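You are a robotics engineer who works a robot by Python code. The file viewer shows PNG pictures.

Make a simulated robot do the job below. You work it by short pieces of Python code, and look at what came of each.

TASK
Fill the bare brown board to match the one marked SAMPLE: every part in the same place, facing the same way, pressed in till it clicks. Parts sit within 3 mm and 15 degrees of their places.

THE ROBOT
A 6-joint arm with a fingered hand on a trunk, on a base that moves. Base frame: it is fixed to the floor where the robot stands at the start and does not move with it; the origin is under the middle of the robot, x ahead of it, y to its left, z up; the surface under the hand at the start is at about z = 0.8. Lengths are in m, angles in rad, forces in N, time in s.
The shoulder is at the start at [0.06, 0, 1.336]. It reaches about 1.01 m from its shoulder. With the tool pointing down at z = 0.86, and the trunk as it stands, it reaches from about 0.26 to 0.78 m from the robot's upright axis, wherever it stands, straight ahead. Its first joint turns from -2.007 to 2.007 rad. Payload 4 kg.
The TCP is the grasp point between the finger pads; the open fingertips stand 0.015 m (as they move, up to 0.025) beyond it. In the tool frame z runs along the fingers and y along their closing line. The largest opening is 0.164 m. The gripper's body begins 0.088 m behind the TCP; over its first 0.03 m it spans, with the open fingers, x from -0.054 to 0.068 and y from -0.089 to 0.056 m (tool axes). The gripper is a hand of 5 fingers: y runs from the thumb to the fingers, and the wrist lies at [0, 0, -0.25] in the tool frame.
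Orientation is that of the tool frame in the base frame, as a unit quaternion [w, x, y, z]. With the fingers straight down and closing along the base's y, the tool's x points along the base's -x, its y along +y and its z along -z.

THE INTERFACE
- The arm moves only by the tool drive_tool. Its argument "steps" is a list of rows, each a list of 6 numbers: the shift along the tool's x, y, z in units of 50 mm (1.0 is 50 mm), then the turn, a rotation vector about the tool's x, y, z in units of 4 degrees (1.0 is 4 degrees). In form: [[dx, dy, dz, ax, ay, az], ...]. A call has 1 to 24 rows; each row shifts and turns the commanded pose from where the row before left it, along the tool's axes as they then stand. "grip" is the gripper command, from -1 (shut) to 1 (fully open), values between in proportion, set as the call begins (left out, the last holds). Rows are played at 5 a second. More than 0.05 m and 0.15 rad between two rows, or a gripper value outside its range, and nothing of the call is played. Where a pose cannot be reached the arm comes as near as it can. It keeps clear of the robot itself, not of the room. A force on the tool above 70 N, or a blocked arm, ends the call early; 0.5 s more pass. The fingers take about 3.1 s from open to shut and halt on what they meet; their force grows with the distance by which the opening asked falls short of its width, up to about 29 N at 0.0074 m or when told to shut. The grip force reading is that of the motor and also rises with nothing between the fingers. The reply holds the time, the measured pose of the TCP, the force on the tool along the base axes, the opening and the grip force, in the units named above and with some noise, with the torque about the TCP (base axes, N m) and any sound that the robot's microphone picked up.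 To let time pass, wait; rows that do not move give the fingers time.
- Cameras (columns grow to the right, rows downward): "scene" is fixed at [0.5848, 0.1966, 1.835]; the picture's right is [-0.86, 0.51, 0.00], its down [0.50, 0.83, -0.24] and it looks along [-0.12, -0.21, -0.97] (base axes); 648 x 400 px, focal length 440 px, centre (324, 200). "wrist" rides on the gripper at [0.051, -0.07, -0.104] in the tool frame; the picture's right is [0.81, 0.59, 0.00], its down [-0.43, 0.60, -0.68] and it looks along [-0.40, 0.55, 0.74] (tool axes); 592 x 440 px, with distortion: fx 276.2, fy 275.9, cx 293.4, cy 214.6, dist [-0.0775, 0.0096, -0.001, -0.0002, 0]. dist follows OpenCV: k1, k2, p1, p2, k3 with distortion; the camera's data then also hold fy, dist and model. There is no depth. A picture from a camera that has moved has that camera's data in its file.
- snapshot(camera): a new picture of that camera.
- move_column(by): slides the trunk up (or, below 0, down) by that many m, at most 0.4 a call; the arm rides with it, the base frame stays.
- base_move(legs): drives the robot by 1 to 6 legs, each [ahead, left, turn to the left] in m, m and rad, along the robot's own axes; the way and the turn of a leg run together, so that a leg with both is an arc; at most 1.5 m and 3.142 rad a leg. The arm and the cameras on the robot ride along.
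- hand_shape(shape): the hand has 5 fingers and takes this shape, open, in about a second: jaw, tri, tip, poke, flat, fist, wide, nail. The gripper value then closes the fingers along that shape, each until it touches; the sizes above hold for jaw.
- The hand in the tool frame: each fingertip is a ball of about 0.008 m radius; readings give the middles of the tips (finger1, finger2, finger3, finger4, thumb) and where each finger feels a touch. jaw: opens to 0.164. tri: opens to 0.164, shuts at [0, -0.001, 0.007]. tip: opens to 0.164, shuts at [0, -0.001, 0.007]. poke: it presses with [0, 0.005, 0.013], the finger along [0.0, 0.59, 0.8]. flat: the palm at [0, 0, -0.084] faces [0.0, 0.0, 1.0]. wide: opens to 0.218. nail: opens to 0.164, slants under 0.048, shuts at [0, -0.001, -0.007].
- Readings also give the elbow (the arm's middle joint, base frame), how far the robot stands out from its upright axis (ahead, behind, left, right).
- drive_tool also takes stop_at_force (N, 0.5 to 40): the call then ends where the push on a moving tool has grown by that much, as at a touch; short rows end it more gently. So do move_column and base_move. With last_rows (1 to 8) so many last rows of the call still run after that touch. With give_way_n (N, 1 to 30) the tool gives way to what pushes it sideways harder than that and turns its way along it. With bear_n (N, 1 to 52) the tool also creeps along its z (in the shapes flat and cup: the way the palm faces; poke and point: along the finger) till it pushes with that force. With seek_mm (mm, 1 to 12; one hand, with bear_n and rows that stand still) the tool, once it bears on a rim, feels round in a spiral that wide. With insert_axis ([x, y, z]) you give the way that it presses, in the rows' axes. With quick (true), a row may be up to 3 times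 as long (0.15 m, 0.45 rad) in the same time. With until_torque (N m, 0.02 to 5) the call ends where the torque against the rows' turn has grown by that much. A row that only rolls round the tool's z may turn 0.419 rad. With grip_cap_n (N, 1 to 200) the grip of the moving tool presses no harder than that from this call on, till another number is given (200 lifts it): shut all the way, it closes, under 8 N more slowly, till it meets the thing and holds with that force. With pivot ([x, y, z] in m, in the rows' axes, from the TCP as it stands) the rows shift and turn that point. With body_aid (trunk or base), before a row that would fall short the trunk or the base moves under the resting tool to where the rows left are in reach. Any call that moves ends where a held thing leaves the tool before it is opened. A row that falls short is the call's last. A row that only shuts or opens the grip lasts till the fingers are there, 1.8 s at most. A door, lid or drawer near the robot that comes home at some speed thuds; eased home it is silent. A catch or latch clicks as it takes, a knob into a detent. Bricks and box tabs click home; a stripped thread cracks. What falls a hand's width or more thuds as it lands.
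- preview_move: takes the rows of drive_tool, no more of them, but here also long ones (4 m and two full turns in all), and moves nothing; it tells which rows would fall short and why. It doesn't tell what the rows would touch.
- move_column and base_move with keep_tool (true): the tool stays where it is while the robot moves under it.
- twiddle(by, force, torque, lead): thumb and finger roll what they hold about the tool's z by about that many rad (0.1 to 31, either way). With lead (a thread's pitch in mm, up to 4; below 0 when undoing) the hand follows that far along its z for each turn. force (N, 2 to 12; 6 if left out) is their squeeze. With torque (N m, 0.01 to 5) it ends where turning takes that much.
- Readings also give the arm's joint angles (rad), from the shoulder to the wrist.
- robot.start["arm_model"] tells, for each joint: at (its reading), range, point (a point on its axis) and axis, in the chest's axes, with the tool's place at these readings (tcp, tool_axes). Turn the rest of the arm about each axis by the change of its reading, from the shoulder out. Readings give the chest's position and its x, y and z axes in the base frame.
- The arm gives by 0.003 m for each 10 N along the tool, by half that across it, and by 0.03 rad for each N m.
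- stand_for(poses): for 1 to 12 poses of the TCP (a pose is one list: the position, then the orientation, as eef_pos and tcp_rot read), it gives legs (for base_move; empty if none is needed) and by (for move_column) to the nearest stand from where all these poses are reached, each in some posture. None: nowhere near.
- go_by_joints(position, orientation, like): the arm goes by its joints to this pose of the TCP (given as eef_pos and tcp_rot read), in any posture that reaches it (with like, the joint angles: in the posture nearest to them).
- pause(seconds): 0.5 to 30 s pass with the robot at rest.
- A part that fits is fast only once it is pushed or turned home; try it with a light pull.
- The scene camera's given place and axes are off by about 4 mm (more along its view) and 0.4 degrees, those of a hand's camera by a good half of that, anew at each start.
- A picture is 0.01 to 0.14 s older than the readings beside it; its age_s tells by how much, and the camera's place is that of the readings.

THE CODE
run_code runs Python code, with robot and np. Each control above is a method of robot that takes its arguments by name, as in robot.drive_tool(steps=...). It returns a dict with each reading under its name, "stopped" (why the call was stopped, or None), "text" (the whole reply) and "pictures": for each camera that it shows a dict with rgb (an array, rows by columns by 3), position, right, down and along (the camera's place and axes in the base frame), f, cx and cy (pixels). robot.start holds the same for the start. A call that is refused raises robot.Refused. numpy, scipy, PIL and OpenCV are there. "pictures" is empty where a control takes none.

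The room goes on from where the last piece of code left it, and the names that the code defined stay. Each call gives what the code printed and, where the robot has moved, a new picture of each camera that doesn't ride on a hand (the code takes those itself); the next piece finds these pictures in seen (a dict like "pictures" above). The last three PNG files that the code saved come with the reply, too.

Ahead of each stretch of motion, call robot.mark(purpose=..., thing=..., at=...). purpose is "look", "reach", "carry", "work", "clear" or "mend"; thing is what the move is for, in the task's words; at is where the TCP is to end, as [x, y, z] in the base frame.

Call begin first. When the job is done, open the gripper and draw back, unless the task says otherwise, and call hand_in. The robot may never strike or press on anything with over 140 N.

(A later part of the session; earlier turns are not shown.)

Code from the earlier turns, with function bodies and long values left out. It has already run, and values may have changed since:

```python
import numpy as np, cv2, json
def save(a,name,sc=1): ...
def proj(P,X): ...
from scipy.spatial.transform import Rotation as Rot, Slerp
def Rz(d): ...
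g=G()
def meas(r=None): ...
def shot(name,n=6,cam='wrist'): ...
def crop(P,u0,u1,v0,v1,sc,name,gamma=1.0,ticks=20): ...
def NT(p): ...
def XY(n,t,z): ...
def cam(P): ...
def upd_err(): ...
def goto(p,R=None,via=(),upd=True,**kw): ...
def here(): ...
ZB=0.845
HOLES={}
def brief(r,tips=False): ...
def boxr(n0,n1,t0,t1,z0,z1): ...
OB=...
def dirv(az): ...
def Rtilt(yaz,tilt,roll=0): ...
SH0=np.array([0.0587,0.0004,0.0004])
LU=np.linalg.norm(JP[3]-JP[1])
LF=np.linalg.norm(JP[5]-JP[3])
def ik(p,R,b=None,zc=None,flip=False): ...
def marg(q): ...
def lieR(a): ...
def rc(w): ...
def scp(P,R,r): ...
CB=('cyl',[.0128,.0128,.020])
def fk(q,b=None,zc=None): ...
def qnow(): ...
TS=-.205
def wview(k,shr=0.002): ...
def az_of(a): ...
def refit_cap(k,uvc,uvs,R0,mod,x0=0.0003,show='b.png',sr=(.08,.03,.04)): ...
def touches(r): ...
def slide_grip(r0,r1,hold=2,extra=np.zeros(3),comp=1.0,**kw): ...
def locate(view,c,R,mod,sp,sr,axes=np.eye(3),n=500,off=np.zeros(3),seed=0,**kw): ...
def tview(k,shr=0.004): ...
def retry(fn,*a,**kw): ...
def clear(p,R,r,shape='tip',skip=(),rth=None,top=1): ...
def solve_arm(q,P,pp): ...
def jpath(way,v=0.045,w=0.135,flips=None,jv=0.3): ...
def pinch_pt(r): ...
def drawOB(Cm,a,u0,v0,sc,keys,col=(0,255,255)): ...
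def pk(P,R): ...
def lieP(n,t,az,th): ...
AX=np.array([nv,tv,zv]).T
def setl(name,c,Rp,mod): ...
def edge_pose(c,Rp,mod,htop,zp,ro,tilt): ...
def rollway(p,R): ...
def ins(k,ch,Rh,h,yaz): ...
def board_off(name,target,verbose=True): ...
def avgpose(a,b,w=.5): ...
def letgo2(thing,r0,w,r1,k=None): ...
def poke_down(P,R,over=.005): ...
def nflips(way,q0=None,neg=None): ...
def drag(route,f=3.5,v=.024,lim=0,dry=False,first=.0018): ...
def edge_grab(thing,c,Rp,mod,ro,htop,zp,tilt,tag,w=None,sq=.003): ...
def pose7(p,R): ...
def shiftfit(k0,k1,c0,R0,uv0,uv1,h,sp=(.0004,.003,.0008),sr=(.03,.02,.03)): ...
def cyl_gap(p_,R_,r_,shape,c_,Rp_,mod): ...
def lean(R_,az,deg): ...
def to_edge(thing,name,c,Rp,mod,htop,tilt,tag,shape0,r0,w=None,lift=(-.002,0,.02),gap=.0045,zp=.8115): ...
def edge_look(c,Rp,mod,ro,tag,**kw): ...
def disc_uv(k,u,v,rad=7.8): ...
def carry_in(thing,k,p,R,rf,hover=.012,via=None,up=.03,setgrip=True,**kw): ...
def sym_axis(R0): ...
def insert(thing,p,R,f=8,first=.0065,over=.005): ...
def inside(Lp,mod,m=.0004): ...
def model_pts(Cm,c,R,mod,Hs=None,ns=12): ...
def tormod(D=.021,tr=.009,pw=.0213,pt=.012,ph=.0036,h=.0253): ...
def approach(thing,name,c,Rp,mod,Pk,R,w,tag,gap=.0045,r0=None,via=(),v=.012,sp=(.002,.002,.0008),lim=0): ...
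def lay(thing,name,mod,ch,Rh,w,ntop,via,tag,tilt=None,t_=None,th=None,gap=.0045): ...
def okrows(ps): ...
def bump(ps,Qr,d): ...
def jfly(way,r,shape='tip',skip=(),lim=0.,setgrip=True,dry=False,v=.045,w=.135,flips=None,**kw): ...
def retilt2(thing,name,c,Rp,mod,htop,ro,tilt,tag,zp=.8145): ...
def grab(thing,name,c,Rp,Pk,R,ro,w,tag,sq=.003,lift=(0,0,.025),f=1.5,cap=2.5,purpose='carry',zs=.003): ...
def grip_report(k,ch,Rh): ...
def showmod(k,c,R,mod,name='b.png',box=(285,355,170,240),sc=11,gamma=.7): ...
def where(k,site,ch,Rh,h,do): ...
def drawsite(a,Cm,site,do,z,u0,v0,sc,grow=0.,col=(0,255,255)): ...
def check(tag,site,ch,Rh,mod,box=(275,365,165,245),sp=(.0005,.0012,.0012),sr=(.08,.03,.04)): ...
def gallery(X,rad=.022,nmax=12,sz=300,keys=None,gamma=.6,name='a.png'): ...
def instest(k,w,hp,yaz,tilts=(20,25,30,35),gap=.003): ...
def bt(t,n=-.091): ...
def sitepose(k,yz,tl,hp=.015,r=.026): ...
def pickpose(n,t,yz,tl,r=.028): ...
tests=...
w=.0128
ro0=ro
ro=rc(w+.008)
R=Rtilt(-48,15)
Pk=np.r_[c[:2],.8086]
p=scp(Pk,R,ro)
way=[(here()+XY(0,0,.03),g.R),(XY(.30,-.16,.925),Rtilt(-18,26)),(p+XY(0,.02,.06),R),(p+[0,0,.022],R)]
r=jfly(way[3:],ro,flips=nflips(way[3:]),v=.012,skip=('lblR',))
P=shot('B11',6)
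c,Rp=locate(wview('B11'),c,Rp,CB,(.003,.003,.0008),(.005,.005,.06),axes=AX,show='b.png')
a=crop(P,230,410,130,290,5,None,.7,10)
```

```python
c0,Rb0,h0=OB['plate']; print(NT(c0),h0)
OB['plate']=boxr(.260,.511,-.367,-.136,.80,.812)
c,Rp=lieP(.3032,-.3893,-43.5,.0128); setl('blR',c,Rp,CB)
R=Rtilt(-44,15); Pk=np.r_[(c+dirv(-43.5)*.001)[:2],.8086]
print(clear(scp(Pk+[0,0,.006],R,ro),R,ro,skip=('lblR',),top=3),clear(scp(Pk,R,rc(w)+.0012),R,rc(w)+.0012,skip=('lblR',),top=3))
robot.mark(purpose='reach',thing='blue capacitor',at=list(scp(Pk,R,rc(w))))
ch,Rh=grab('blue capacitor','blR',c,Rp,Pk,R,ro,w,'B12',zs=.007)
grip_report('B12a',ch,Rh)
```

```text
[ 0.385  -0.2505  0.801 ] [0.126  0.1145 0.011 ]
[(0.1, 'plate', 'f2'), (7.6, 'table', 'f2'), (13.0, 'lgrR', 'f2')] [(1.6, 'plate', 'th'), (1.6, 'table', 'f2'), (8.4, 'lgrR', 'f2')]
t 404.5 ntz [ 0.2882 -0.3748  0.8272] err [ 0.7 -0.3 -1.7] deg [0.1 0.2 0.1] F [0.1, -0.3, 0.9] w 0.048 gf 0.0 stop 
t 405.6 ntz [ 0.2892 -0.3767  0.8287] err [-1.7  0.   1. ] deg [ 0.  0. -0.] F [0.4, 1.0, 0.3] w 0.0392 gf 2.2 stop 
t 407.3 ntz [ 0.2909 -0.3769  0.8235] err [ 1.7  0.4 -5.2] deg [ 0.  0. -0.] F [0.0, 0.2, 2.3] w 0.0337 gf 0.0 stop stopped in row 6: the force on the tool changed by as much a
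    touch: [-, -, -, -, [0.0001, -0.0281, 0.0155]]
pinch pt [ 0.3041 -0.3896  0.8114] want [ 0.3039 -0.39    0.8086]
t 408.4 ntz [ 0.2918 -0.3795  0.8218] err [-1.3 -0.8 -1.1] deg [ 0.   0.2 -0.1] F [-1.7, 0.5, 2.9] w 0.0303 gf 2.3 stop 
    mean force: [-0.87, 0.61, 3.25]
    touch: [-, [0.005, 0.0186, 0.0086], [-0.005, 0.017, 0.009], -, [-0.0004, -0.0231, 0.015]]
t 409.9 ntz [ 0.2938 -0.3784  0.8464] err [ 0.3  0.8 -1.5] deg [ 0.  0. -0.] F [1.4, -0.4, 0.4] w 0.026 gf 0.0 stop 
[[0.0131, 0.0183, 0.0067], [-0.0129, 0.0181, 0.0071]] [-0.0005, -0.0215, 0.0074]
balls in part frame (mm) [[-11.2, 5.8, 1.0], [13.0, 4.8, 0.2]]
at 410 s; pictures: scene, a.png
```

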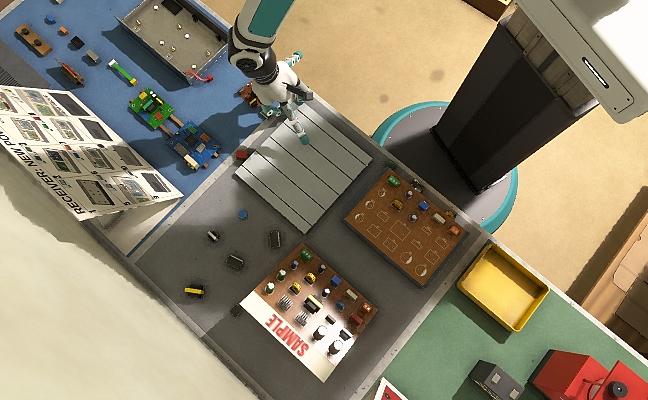

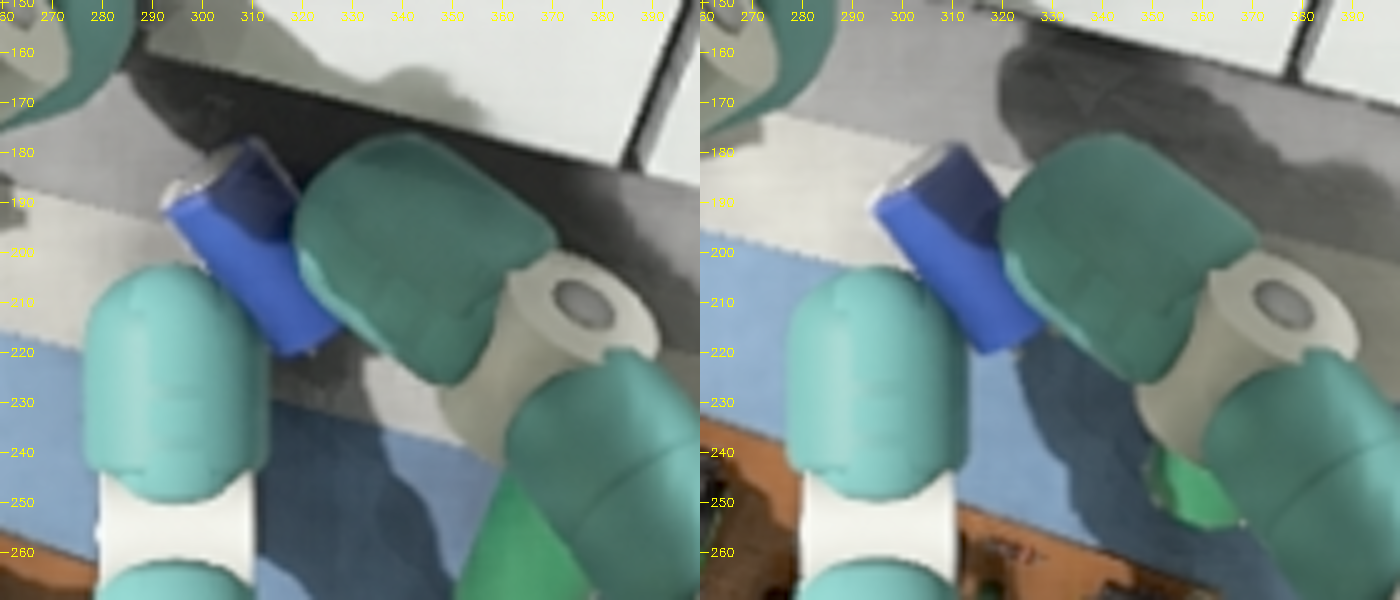

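```python
P=shot('B13',6); print(robot.pause.__doc__ if False else '', g.last['text'][-400:])
ch0=ch.copy(); ch0[0]=0
ch,Rh=locate(tview('B13'),ch0,Rh,CB,(.0004,.0012,.0012),(.08,.03,.03),show='b.png'); grip_report('B13',ch,Rh)
save(crop(P,260,400,150,270,6,None,.7,10),'a.png')
```

```text
.531, 1.401, 0.0, 1.306, -0.03, 0.695, -0.047]
elbow: [0.2726, -0.1947, 1.4394]
joints allow a turn about the tool's z of: [2.967, -2.967]
trunk travel left (down, up): [-0.946, 0.044]
robot x, y, heading: [-0.0921, -0.0112, 0.002]
stands out: [0.606, 0.321, 0.308, 0.356]
chest position: [-0.0895, -0.0156, 1.4188]
chest axes: [[1.0, -0.0001, -0.0018], [0.0001, 1.0, 0.0004], [0.0018, -0.0004, 1.0]]
coarse [ 0.1 -1.1  1.7] [-7.7 -1.1 -0.3] 24.7
fit d [ 0.4 -0.6 -0.2] rot [-2.8 -0.4 -1.2] sd [0.3 0.6 0.7] [2.4 1.7 1.5] n 27 rms 0.46 dims [12.8 12.8 20. ]
balls in part frame (mm) [[-12.4, 4.7, -4.4], [13.6, 4.1, -2.9]]
at 410 s; pictures: b.png, a.png
```

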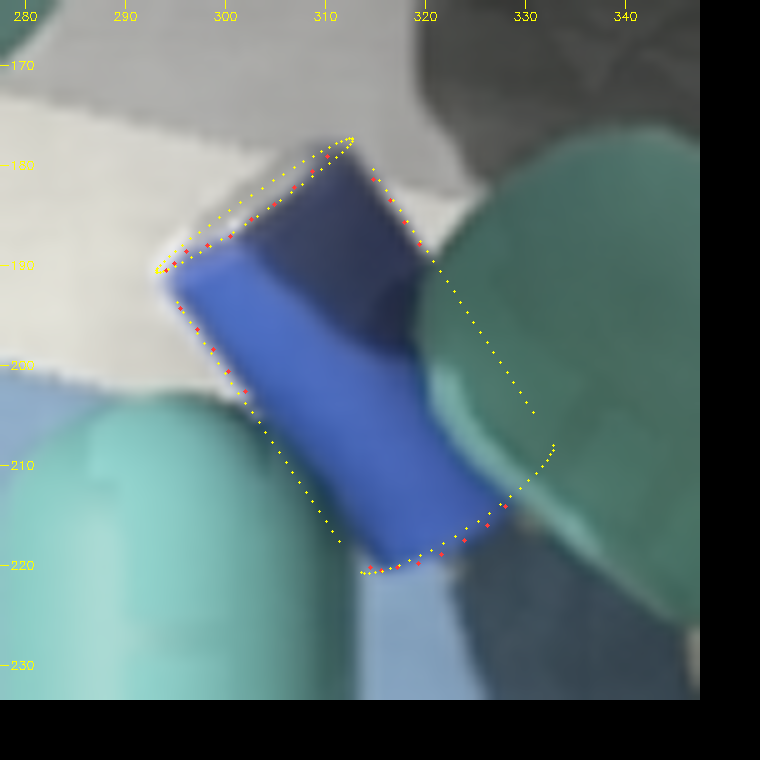

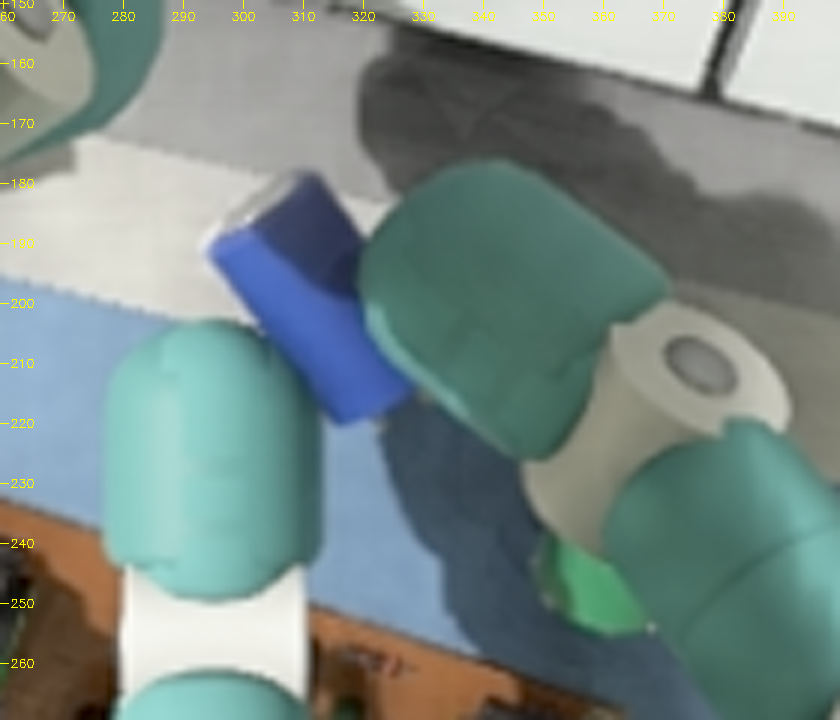

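```python
r=slide_grip(g.rl,g.rl-.002,hold=3,comp=0.0001); g.rl-=.002; upd_err()
P=shot('B14',6); print(r['fingertips'][1:3])
ch,Rh=locate(tview('B14'),ch+[0,-.001,0],Rh,CB,(.0004,.0012,.0012),(.08,.03,.03),show='b.png'); grip_report('B14',ch,Rh)
save(crop(P,260,400,150,270,6,None,.7,10),'a.png')
```

```text
t 410.8 ntz [ 0.2939 -0.3784  0.8465] err [0.1 0.1 0.1] deg [ 0.  0. -0.] F [0.2, -0.3, 0.7] w 0.0236 gf 0.1 stop 
    mean force: [-0.1, 0.21, 0.05]
    touch: [-, [0.0049, 0.017, 0.0086], [-0.0049, 0.0167, 0.0092], -, -]
[[0.0119, 0.0159, 0.0067], [-0.0124, 0.016, 0.0058]]
coarse [-0.2 -0.7 -0.4] [-0.1  0.1  0.3] 26.8
fit d [ 0.2 -0.1  0.2] rot [-0.2 -0.3 -0.7] sd [0.3 0.5 0.6] [1.9 1.6 1.4] n 27 rms 0.44 dims [12.8 12.8 20. ]
balls in part frame (mm) [[-11.1, 4.8, -3.8], [13.2, 5.2, -3.1]]
at 411 s; pictures: scene, b.png, a.png
```

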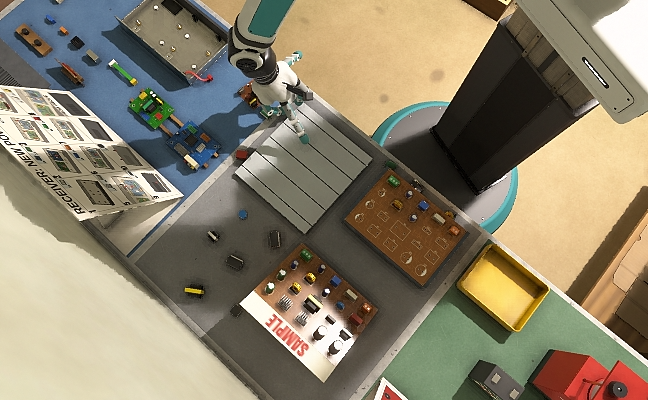

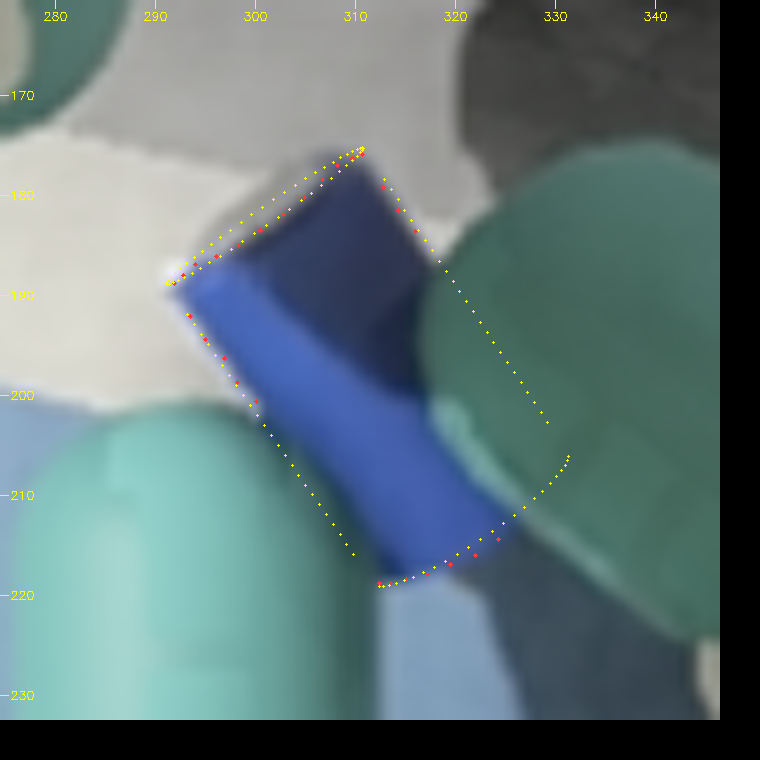

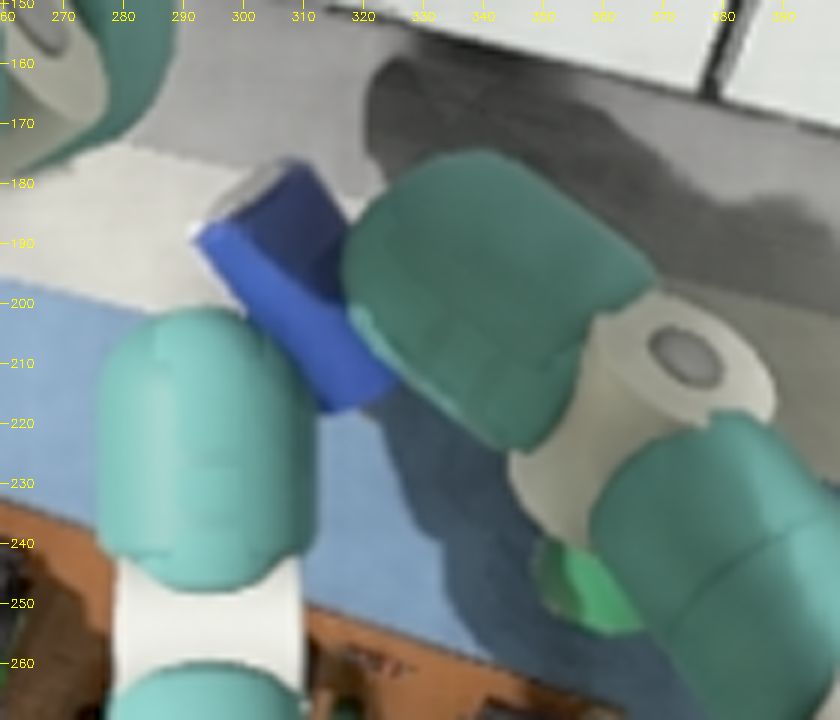

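```python
f=np.array(g.last['fingertips'])[1:3].mean(0); Q=Rot.from_euler('x',3,degrees=True).as_matrix(); ch_,Rh_=f+Q@(ch-f),Q@Rh; ch_[0]=0.0003
Rh_=Rot.from_rotvec(np.cross(Rh_[:,0],[-1,0,0])).as_matrix()@Rh_
out=lay('blue capacitor','blR',CB,ch_,Rh_,w,.2125,[(here()+XY(-.01,.02,.022),Rtilt(-38,12))],'B15',gap=.004)
if out: c,Rp,ro=out
```

```text
lay yaz -0.0 tilt 22.9 roll 0.0
clearance 8.8 ('table', 'f2') 7 / 8
t 413.8 ntz [ 0.2127 -0.2071  0.8278] err [-0.5 -2.1 -0.6] deg [ 0.1 -0.2  0.2] F [-0.3, 0.2, 0.9] w 0.0229 gf 0.0 stop 
    touch: [-, [0.0047, 0.0171, 0.0101], [-0.0048, 0.0169, 0.0095], -, -]
t 415.1 ntz [ 0.2127 -0.2062  0.8248] err [-0.2  0.9 -3. ] deg [ 0.1 -0.2  0.2] F [-0.4, 1.0, 0.3] w 0.0238 gf 0.1 stop stopped in row 4: the force on the tool changed by as much a
    touch: [-, [0.0065, 0.0173, 0.0092], [-0.0047, 0.0167, 0.0084], -, -]
vs plan [-1.  -0.9  1.4]
t 416.3 ntz [ 0.2066 -0.2065  0.8285] err [-0.  -0.3  0.1] deg [ 0.1 -0.2  0.2] F [-0.1, -0.3, 0.6] w 0.0357 gf 0.0 stop 
    mean force: [-0.22, 0.12, -0.17]
t 417.0 ntz [ 0.2036 -0.2052  0.8287] err [-0.6  0.9 -0.8] deg [ 0.1 -0.2  0.2] F [-0.4, -0.4, 1.1] w 0.0458 gf 0.0 stop 
    mean force: [-0.43, 0.06, -0.02]
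x of f2,f3 [ 17.9 -18.1] free
coarse [ 1.3 -0.  -0.1] [-0.1  0.   2.3] 25.2
fit d [ 0.6 -1.2 -2.1] rot [ 0.  -0.2 -0.3] sd [0.3 0.4 1. ] [0.3 0.3 1.2] n 37 rms 0.58 dims [12.8 12.8 20. ]
[ 0.223  -0.2061  0.8043] 2.007686901765055
at 417 s; pictures: scene, a.png, b.png
```

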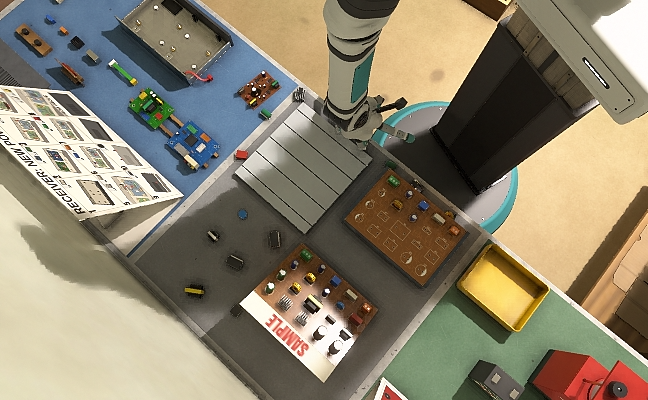

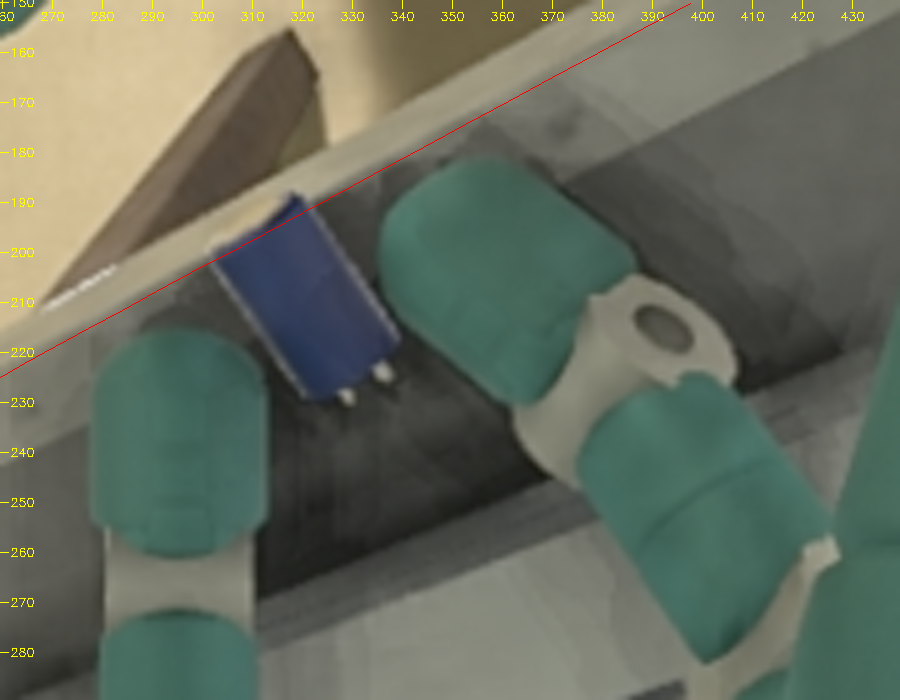

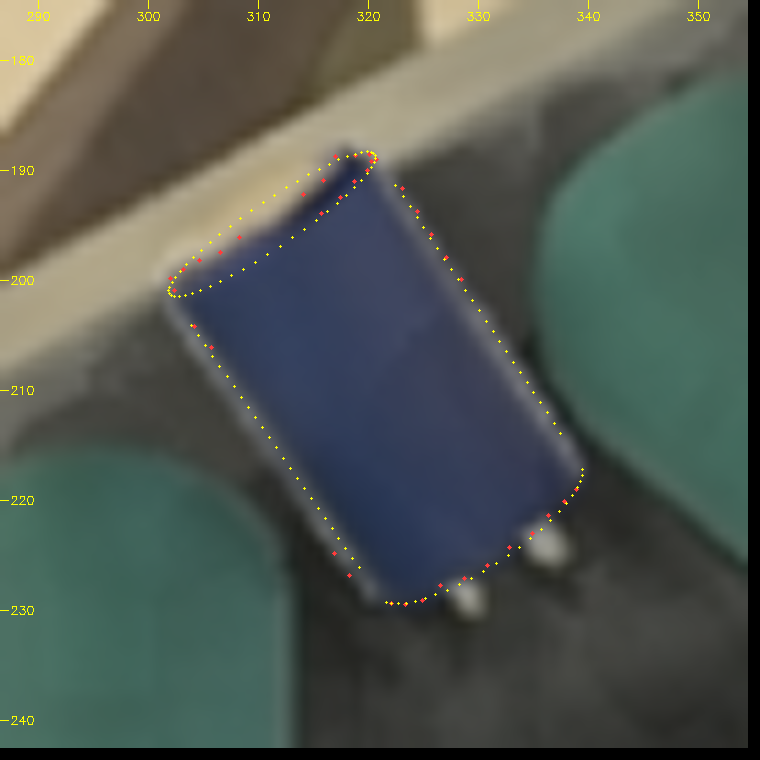

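```python
c=XY(.2225,-.2052,.8064); Rp=lieR(dirv(1.5)); setl('blR',c,Rp,CB)
for tl in(-58,-62,-65):
    Pk,R,p=edge_pose(c,Rp,CB,.006,.8086,rc(w)-.005,tl); print(tl,NT(Pk),clear(p,R,rc(w)-.005,skip=('lblR',),top=2),[ (round(NT(p+R@x)[0],4),round(NT(p+R@x)[2],4)) for x in ([0,-(rc(w)-.005),.007],[0,-(rc(w)-.012),.007])])
c,Rp=retilt2('blue capacitor','blR',c,Rp,CB,.006,ro,-63,'B16')
```

```text
-58 [ 0.2185 -0.2053  0.8086] [(1.6, 'table', 'f2'), (31.2, 'plate', 'f3')] [(np.float64(0.1998), np.float64(0.7787)), (np.float64(0.2035), np.float64(0.7846))]
-62 [ 0.2185 -0.2053  0.8086] [(1.6, 'table', 'f2'), (31.2, 'plate', 'f3')] [(np.float64(0.202), np.float64(0.7775)), (np.float64(0.2052), np.float64(0.7837))]
-65 [ 0.2185 -0.2053  0.8086] [(1.4, 'table', 'th'), (31.2, 'plate', 'f3')] [(np.float64(0.2036), np.float64(0.7766)), (np.float64(0.2066), np.float64(0.783))]
clearance 5.3 ('table', 'f3') 0 / 14
t 421.1 ntz [ 0.2013 -0.2073  0.796 ] err [ 0.9 -1.3  0.9] deg [-0.1 -0.3 -0. ] F [-1.1, -0.4, 1.1] w 0.046 gf 0.0 stop 
[1.197, 1.817, 0.0, 1.735, -1.337, -1.159, -0.456]
coarse [-0.5 -1.   0.7] [-0.   0.  -0.4] 25.4
fit d [ 2.2 -0.4  0.1] rot [-0.   0.1  1.1] sd [1.1 0.3 0.2] [0.3 0.3 0.6] n 54 rms 0.35 dims [12.8 12.8 20. ]
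[ 0.2242 -0.2065  0.8072] 2.2320821427241992 [ 0.219  -0.2068  0.8154] [[0.0179, 0.0246, 0.0076], [-0.018, 0.0264, 0.0068]]
at 421 s; pictures: scene, b.png, a.png
```

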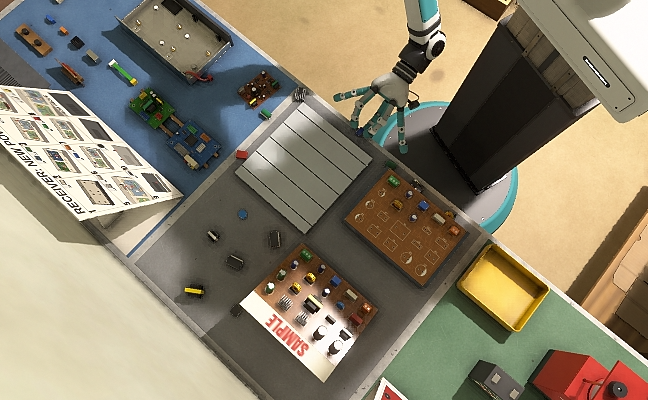

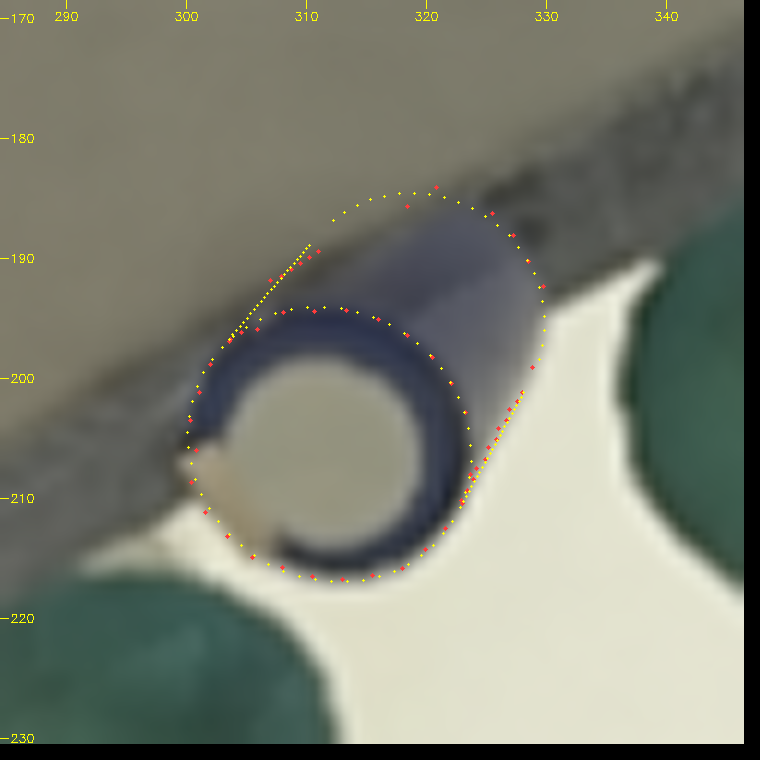

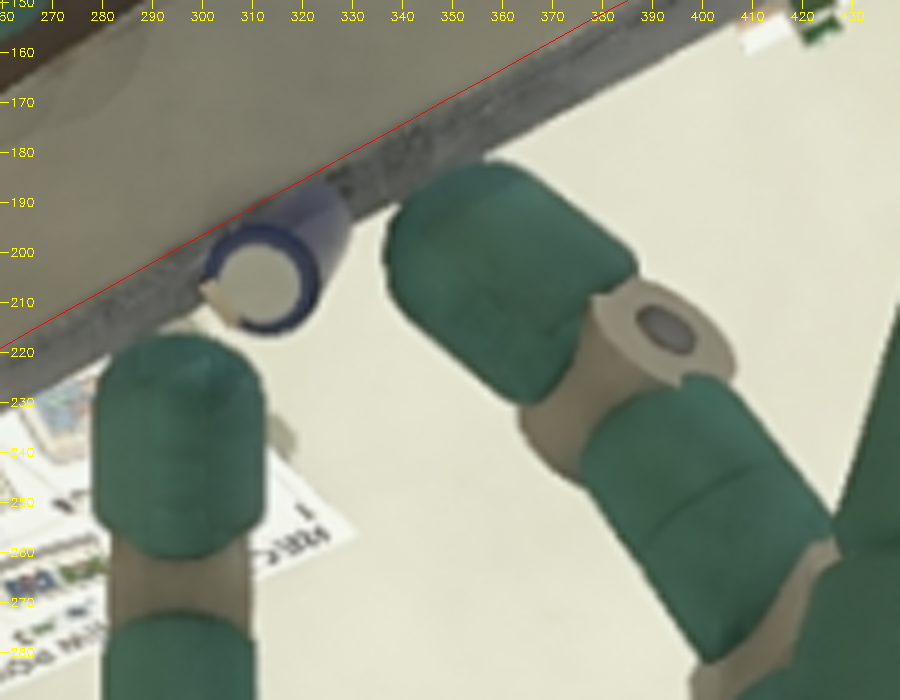

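```python
c=XY(.2228,-.2063,.8068); Rp=lieR(dirv(2.0))
Pk,R,p=edge_pose(c,Rp,CB,.006,.8090,ro,-63)
robot.mark(purpose='reach',thing='blue capacitor',at=list(p))
ch,Rh=grab('blue capacitor','blR',c,Rp,Pk,R,ro,w,'B17',sq=.0038,lift=None)
grip_report('B17a',ch,Rh)
```

```text
t 422.1 ntz [ 0.2012 -0.2065  0.7927] err [-0.1  0.6  0.1] deg [-0.1 -0.1 -0.1] F [-0.1, 0.7, 0.6] w 0.046 gf 0.0 stop 
t 423.2 ntz [ 0.2039 -0.2059  0.7962] err [ 0.4  1.3 -0.5] deg [-0.1 -0.1 -0.1] F [-1.4, -0.2, 0.2] w 0.0347 gf 0.1 stop 
t 424.8 ntz [ 0.2036 -0.207   0.793 ] err [ 0.  -1.2 -3.2] deg [-0.1 -0.1 -0.1] F [-0.1, 0.9, 0.4] w 0.0343 gf 0.0 stop stopped in row 5: the force on the tool changed by as much a
pinch pt [ 0.2192 -0.2065  0.8083] want [ 0.2188 -0.2064  0.809 ]
t 425.8 ntz [ 0.2043 -0.2082  0.7951] err [-0.6 -1.5 -1.8] deg [-0.1 -0.1 -0.1] F [0.3, 0.0, 1.0] w 0.0292 gf 2.7 stop 
    mean force: [0.28, 0.59, 0.76]
    touch: [-, [0.0061, 0.0164, 0.0069], [-0.0073, 0.0153, 0.0076], -, -]
[[0.0134, 0.0178, 0.0059], [-0.0134, 0.0177, 0.0059]] [-0.0004, -0.019, 0.0053]
balls in part frame (mm) [[-12.2, 1.5, 5.2], [14.6, 1.5, 5.3]]
at 426 s; pictures: scene, a.png
```

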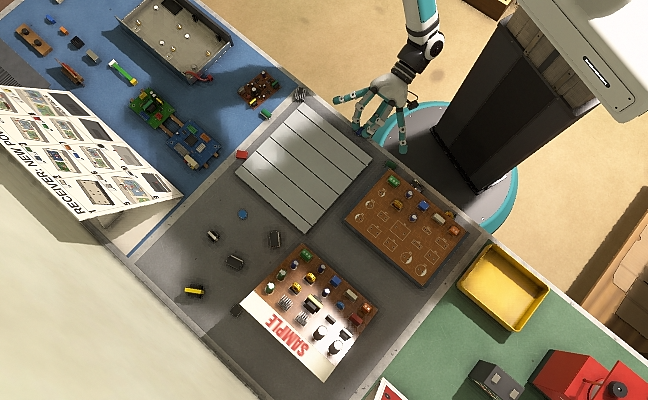

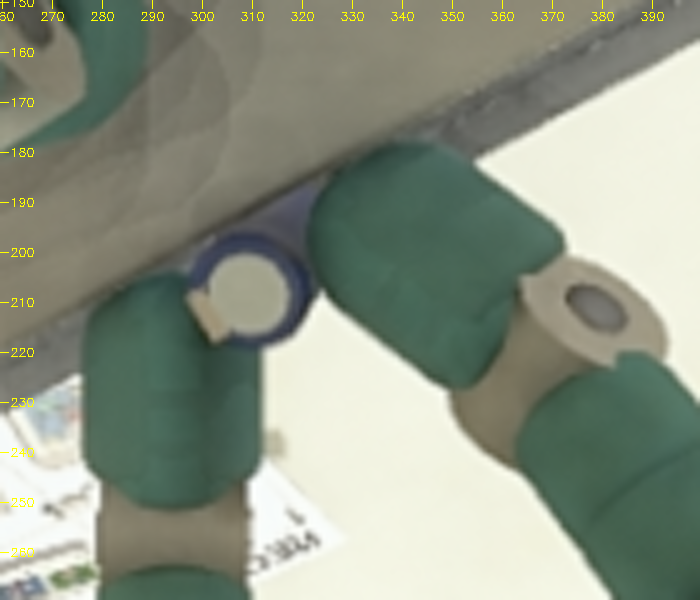

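```python
def base_to(t,n=-.091,keep=False,dry=False):
    b=np.array(g.last['robot x, y, heading']); d=Rz(-np.degrees(b[2]))@np.r_[XY(n,t,0)[:2]-b[:2],0]
    r=robot.base_move(legs=[[float(d[0]),float(d[1]),0.]],**({'keep_tool':True} if keep else {})); g.last=r
    p_,R_=meas(r); g.p=p_; g.e=np.zeros(3); g.R=R_ if not keep else g.R; brief(r); print('base',NT(np.r_[r['robot x, y, heading'][:2],0]),r['robot x, y, heading'][2]); return r
g.rf=g.rl
robot.mark(purpose='carry',thing='blue capacitor',at=list(XY(HOLES['C15'][0]+.01,HOLES['C15'][1],ZB+.025)))
way=[(here()+XY(-.002,0,.015),g.R),(XY(.215,TS+.005,.905),Rtilt(5,-38))]
r=retry(jfly,way,g.rl,setgrip=False,flips=nflips(way),v=.03)
P=shot('B18',6); save(crop(P,260,400,150,270,6,None,.7,10),'a.png'); print(r['fingertips'][1:3])
if touches(r): r=base_to(.14)
```

```text
clearance 4.3 ('table', 'th') 0 / 6
t 427.5 ntz [ 0.2144 -0.1994  0.9032] err [-0.7  0.4 -1.8] deg [-0.2  0.1  0.2] F [-0.3, -0.3, 1.1] w 0.0279 gf 2.3 stop 
    touch: [-, [0.0071, 0.0148, 0.0071], [-0.0063, 0.015, 0.0079], -, -]
[[0.0134, 0.0178, 0.0059], [-0.0129, 0.0156, 0.0056]]
t 429.2 ntz [ 0.2143 -0.0768  0.902 ] err [0. 0. 0.] deg [0. 0. 0.] F [-0.2, 1.1, -0.4] w 0.0279 gf 3.1 stop 
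    touch: [-, [0.0074, 0.0156, 0.0074], [-0.0057, 0.0138, 0.0067], -, -]
base [-0.0914  0.1363  0.    ] 0.0
at 429 s; pictures: scene, a.png
```

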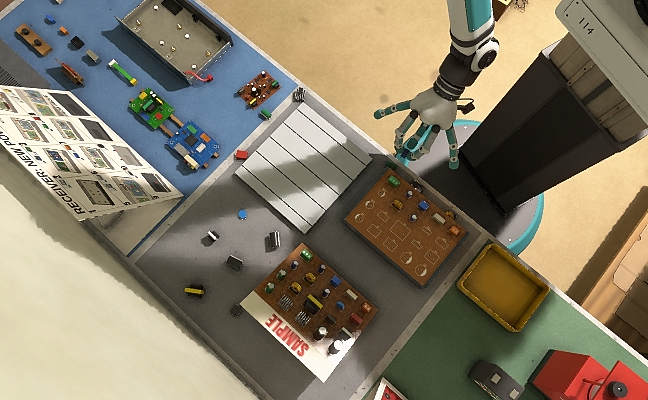

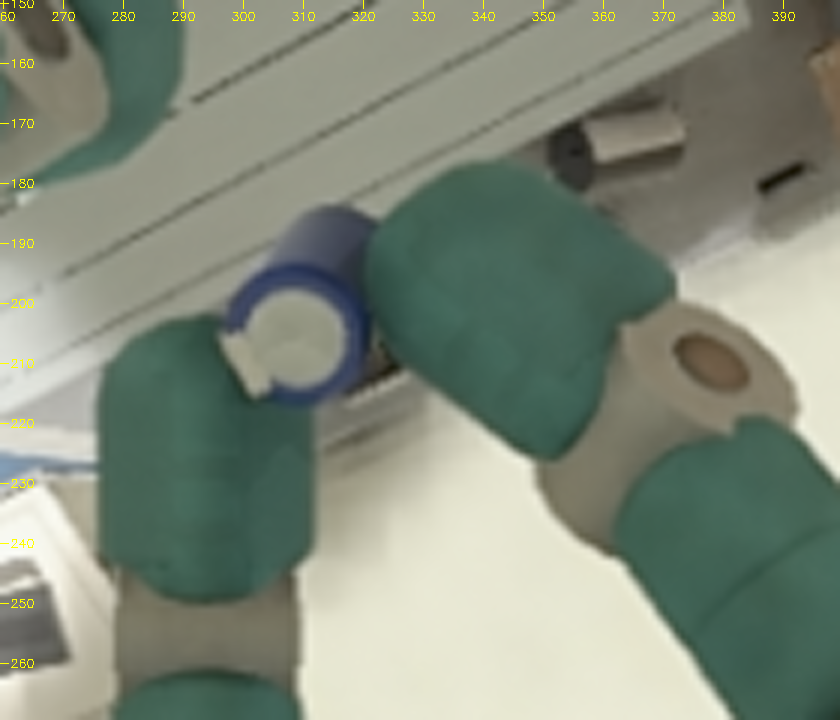

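```python
P=shot('B19',6); uvc,rad=disc_uv('B19',308.5,206); print(uvc,rad)
ch,Rh=refit_cap('B19',uvc,np.array([300.3,209.7]),Rh,CB); grip_report('B19',ch,Rh)
a=crop(P,285,335,180,230,14,None,.7,5); save(a,'a.png')
p,R=ins('C15',ch,Rh,.02,180); print('stripe dir',NT(R@Rh[:,0]).round(2), [ik(p,R,flip=f).round(2) for f in(False,True)], qnow().round(2))
```

```text
[308.5047 206.0629] 8.34579686610769
fit d [-0.   0.1  0.6] rot [ 1.1  0.6 -0.5] sd [0.4 0.5 0.8] [0.7 1.3 2.1] n 40 rms 0.56 dims [12.8 12.8 20. ]
roll -3.8 c [ 0.3 16.5 11.8] axis [-0.013 -0.433 -0.901] stripe [-0.998 -0.054  0.041]
balls in part frame (mm) [[-13.4, 2.8, 4.6], [13.0, 2.7, 6.2]]
ins yaz -176.5 tilt 25.6 roll -0.8 pinch h 14.2
stripe dir [-0.  1.  0.] [array([ 0.32,  1.22,  0.  ,  2.08, -0.56, -0.57,  2.98]), array([ 0.32,  1.22,  0.  ,  2.08,  2.58,  0.57, -0.16])] [ 0.83  1.27  0.    2.27 -0.87 -0.87 -0.5 ]
at 429 s; pictures: b.png, a.png
```

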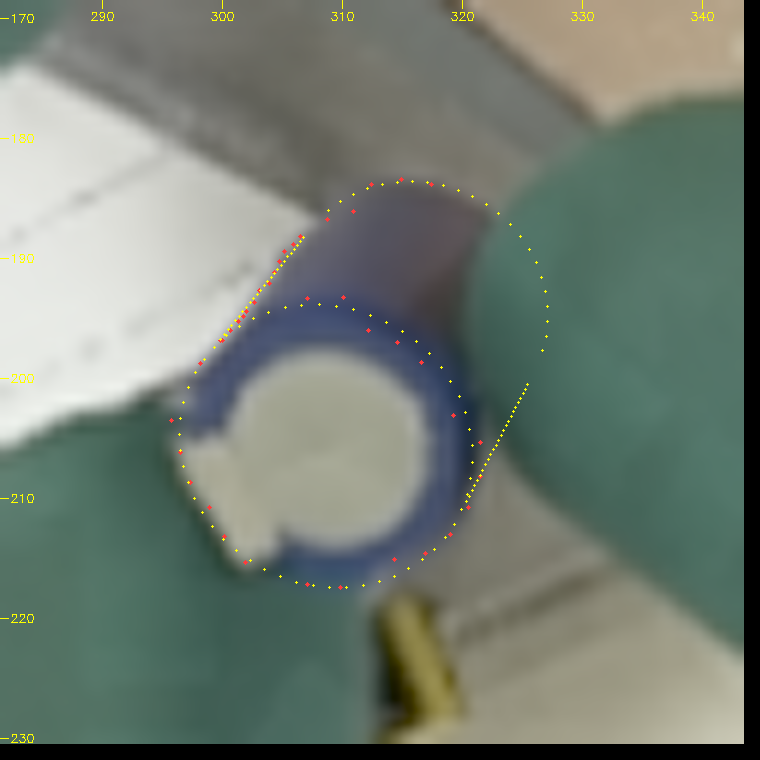

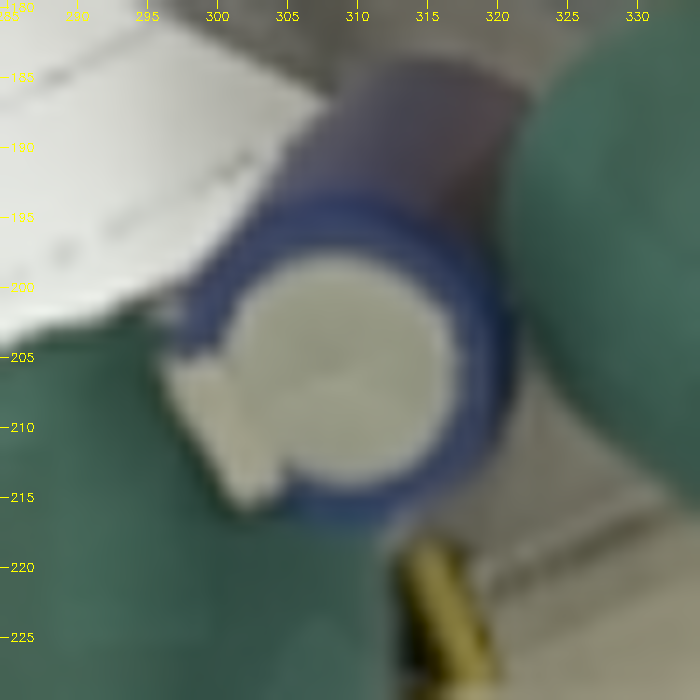

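```python
ch,Rh=refit_cap('B19',uvc,np.array([300.2,210.2]),Rh,CB,show=None)
p,R=ins('C15',ch,Rh,.02,180)
def midway(p,R,flip,fr,zs,q0=None,P0=None):
    q0=qnow() if q0 is None else q0; q1=ik(p,R,flip=flip); pp=np.array([0,.02,.007]); P0=here()+g.R@pp if P0 is None else P0; P1=p+R@pp; way=[]; fl=[]
    for f_,z_ in zip(fr,zs):
        P_=P0+(P1-P0)*f_; P_[2]=z_; q=solve_arm(q0+(q1-q0)*f_,P_,pp); way.append(fk(q)[:2]); fl.append(bool(abs(q[4])>np.pi/2)); print(q.round(2))
    return way,fl
way,fl=midway(p,R,True,(.3,.75),(.955,.945))
way+=[(p+[0,0,.035],R),(p+[0,0,.011],R)]; fl+=[True,True]
ps_=jfly(way,g.rl,flips=fl,dry=True,w=.145); print(g.Qr[:,4:].round(2))
```

```text
fit d [ 0.1 -0.   0.1] rot [-0.6 -1.1  0.8] sd [0.4 0.5 0.8] [0.6 1.4 2.3] n 39 rms 0.43 dims [12.8 12.8 20. ]
roll 2.5 c [ 0.6 16.2 11.4] axis [ 0.01  -0.443 -0.896] stripe [-1.    -0.03   0.004]
ins yaz -178.1 tilt 26.3 roll 0.6 pinch h 13.7
[ 0.22  0.91  0.    2.41  0.2  -0.42 -0.41]
[ 0.3   0.92  0.    2.19  1.79  0.24 -0.28]
clearance 9.5 ('bJ20', 'f3') 26 / 27
every row is in reach
fingertips at the last pose, as now bent (base frame): [[0.407, -0.028, 0.941], [0.324, 0.025, 0.91], [0.311, 0.047, 0.91], [0.297, 0.147, 0.937], [0.344, 0.054, 0.925]] 27
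[[-0.77 -0.83 -0.49]
 [-0.59 -0.75 -0.47]
 [-0.35 -0.65 -0.45]
 [-0.11 -0.55 -0.43]
 [ 0.1  -0.46 -0.42]
 [ 0.29 -0.38 -0.4 ]
 [ 0.45 -0.31 -0.39]
 [ 0.6  -0.25 -0.37]
 [ 0.73 -0.2  -0.36]
 [ 0.86 -0.15 -0.35]
 [ 0.97 -0.1  -0.34]
 [ 1.09 -0.05 -0.33]
 [ 1.19 -0.01 -0.32]
 [ 1.3   0.04 -0.32]
 [ 1.41  0.08 -0.31]
 [ 1.51  0.12 -0.3 ]
 [ 1.61  0.17 -0.29]
 [ 1.72  0.21 -0.28]
 [ 1.83  0.26 -0.27]
 [ 1.93  0.3  -0.26]
 [ 2.05  0.34 -0.25]
 [ 2.16  0.39 -0.23]
 [ 2.29  0.44 -0.22]
 [ 2.42  0.49 -0.21]
 [ 2.56  0.55 -0.19]
 [ 2.66  0.59 -0.19]
 [ 2.67  0.6  -0.2 ]]
at 429 s; pictures: scene
```

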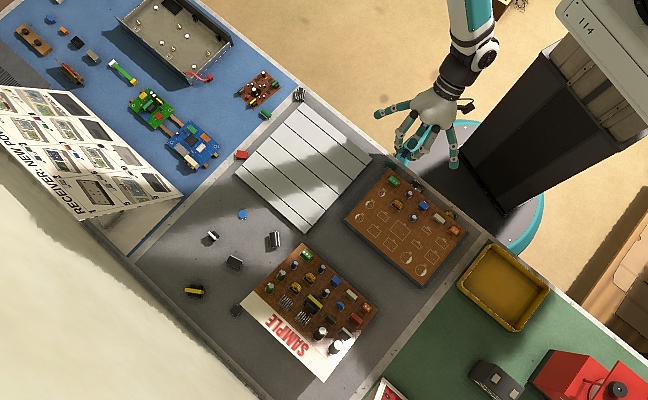

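```python
way3=way[:2]+[(p+[0,0,.028],R)]
ps_=jpath(way3,.045,.149,fl[:3]); print(len(ps_))
r=jfly(way3,g.rl,flips=fl[:3],w=.149,setgrip=False); print(r['joint angles'])
if not r['stopped'] and touches(r):
    r=goto(p+[0,0,.011],R,v=.008)
    P=shot('B20',6); do=board_off('B20','C15'); save(crop(P,240,400,140,270,6,None,.7,10),'a.png'); print(r['fingertips'][1:3],r['joint angles'])
```

```text
26
clearance 17.6 ('bL14', 'f3') 25 / 26
t 436.0 ntz [ 0.3318 -0.0601  0.9019] err [0.3 1.  1.5] deg [-0.4 -0.1  0. ] F [-0.2, -0.5, -0.4] w 0.0279 gf 2.3 stop 
    touch: [-, [0.0057, 0.0149, 0.0072], [-0.0054, 0.0148, 0.0073], -, -]
[0.302, 1.134, 0.0, 2.169, 2.672, 0.6, -0.197]
t 437.2 ntz [ 0.3303 -0.0612  0.8819] err [-0.8 -0.5 -1.5] deg [-0.3 -0.   0. ] F [-0.2, 0.0, -0.8] w 0.0279 gf 1.9 stop 
    touch: [-, [0.0055, 0.0149, 0.0073], [-0.0062, 0.0152, 0.0071], -, -]
board offset mm [0.94 1.37] [('C10', 1, [1.0, 1.4]), ('C5', 1, [0.7, 1.1]), ('Q4', -1, [0.8, 1.3]), ('C2', -1, [1.3, 1.7]), ('C1', -1, [1.2, 1.9])]
[[0.0134, 0.0178, 0.0059], [-0.0117, 0.0157, 0.0061]] [0.305, 1.192, 0.0, 2.126, 2.679, 0.613, -0.209]
at 437 s; pictures: scene, a.png
```

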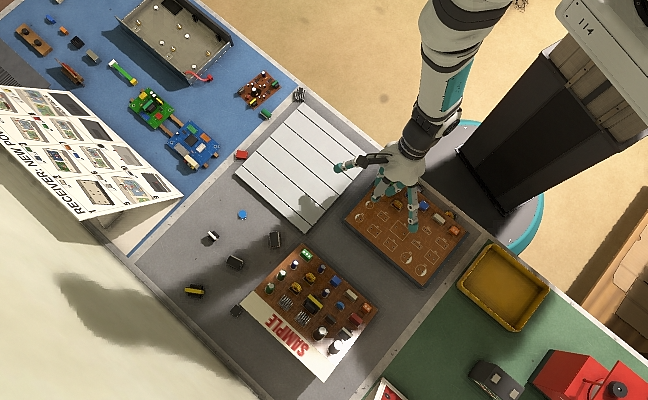

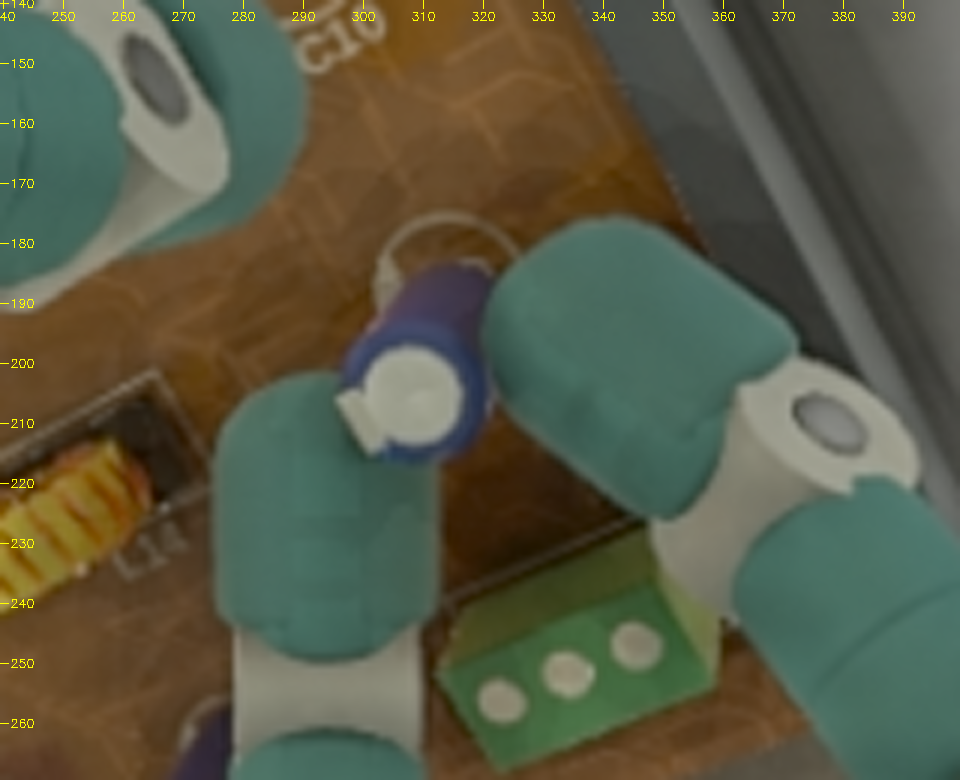

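```python
uvc,rad=disc_uv('B20',308.5,205.5); print(uvc,rad)
ch2,Rh2=refit_cap('B20',uvc,np.array([300.0,209.7]),Rh,CB); grip_report('B20',ch2,Rh2)
ch,Rh=avgpose((ch,Rh),(ch2,Rh2),.6)
where('B20','C15',ch,Rh,.02,do)
def drawcirc(a,Cm,site,do,z,u0,v0,sc,rad,col=(0,255,255)):
    n,t,_=HOLES[site]; th=np.radians(np.arange(0,361,10)); X=np.array([XY(n+rad*np.cos(x),t+rad*np.sin(x),ZB+z)+do for x in th])
    cv2.polylines(a,[((proj(Cm,X)-[u0,v0]+.5)*sc).astype(np.int32)],False,col,1)
a=crop(P,285,345,165,225,13,None,.6,5); drawcirc(a,cam('B20'),'C15',do,0,285,165,13,.0079); save(a,'a.png')
```

```text
[308.29   205.4894] 8.14547314491061
fit d [ 0.5 -0.8 -0.6] rot [-0.3 -0.   0. ] sd [0.4 0.6 0.9] [0.6 1.3 2. ] n 42 rms 0.48 dims [12.8 12.8 20. ]
roll 0.4 c [ 0.7 15.4 10.9] axis [ 0.011 -0.448 -0.894] stripe [-1.    -0.024 -0.   ]
balls in part frame (mm) [[-12.8, 4.2, 3.6], [12.4, 2.7, 4.0]]
base [-1.7 -1.7 10. ] pins [-1.7 -1.7  6. ] lean n,t [0.3 0.1] yaw 0.2
at 437 s; pictures: b.png, a.png
```

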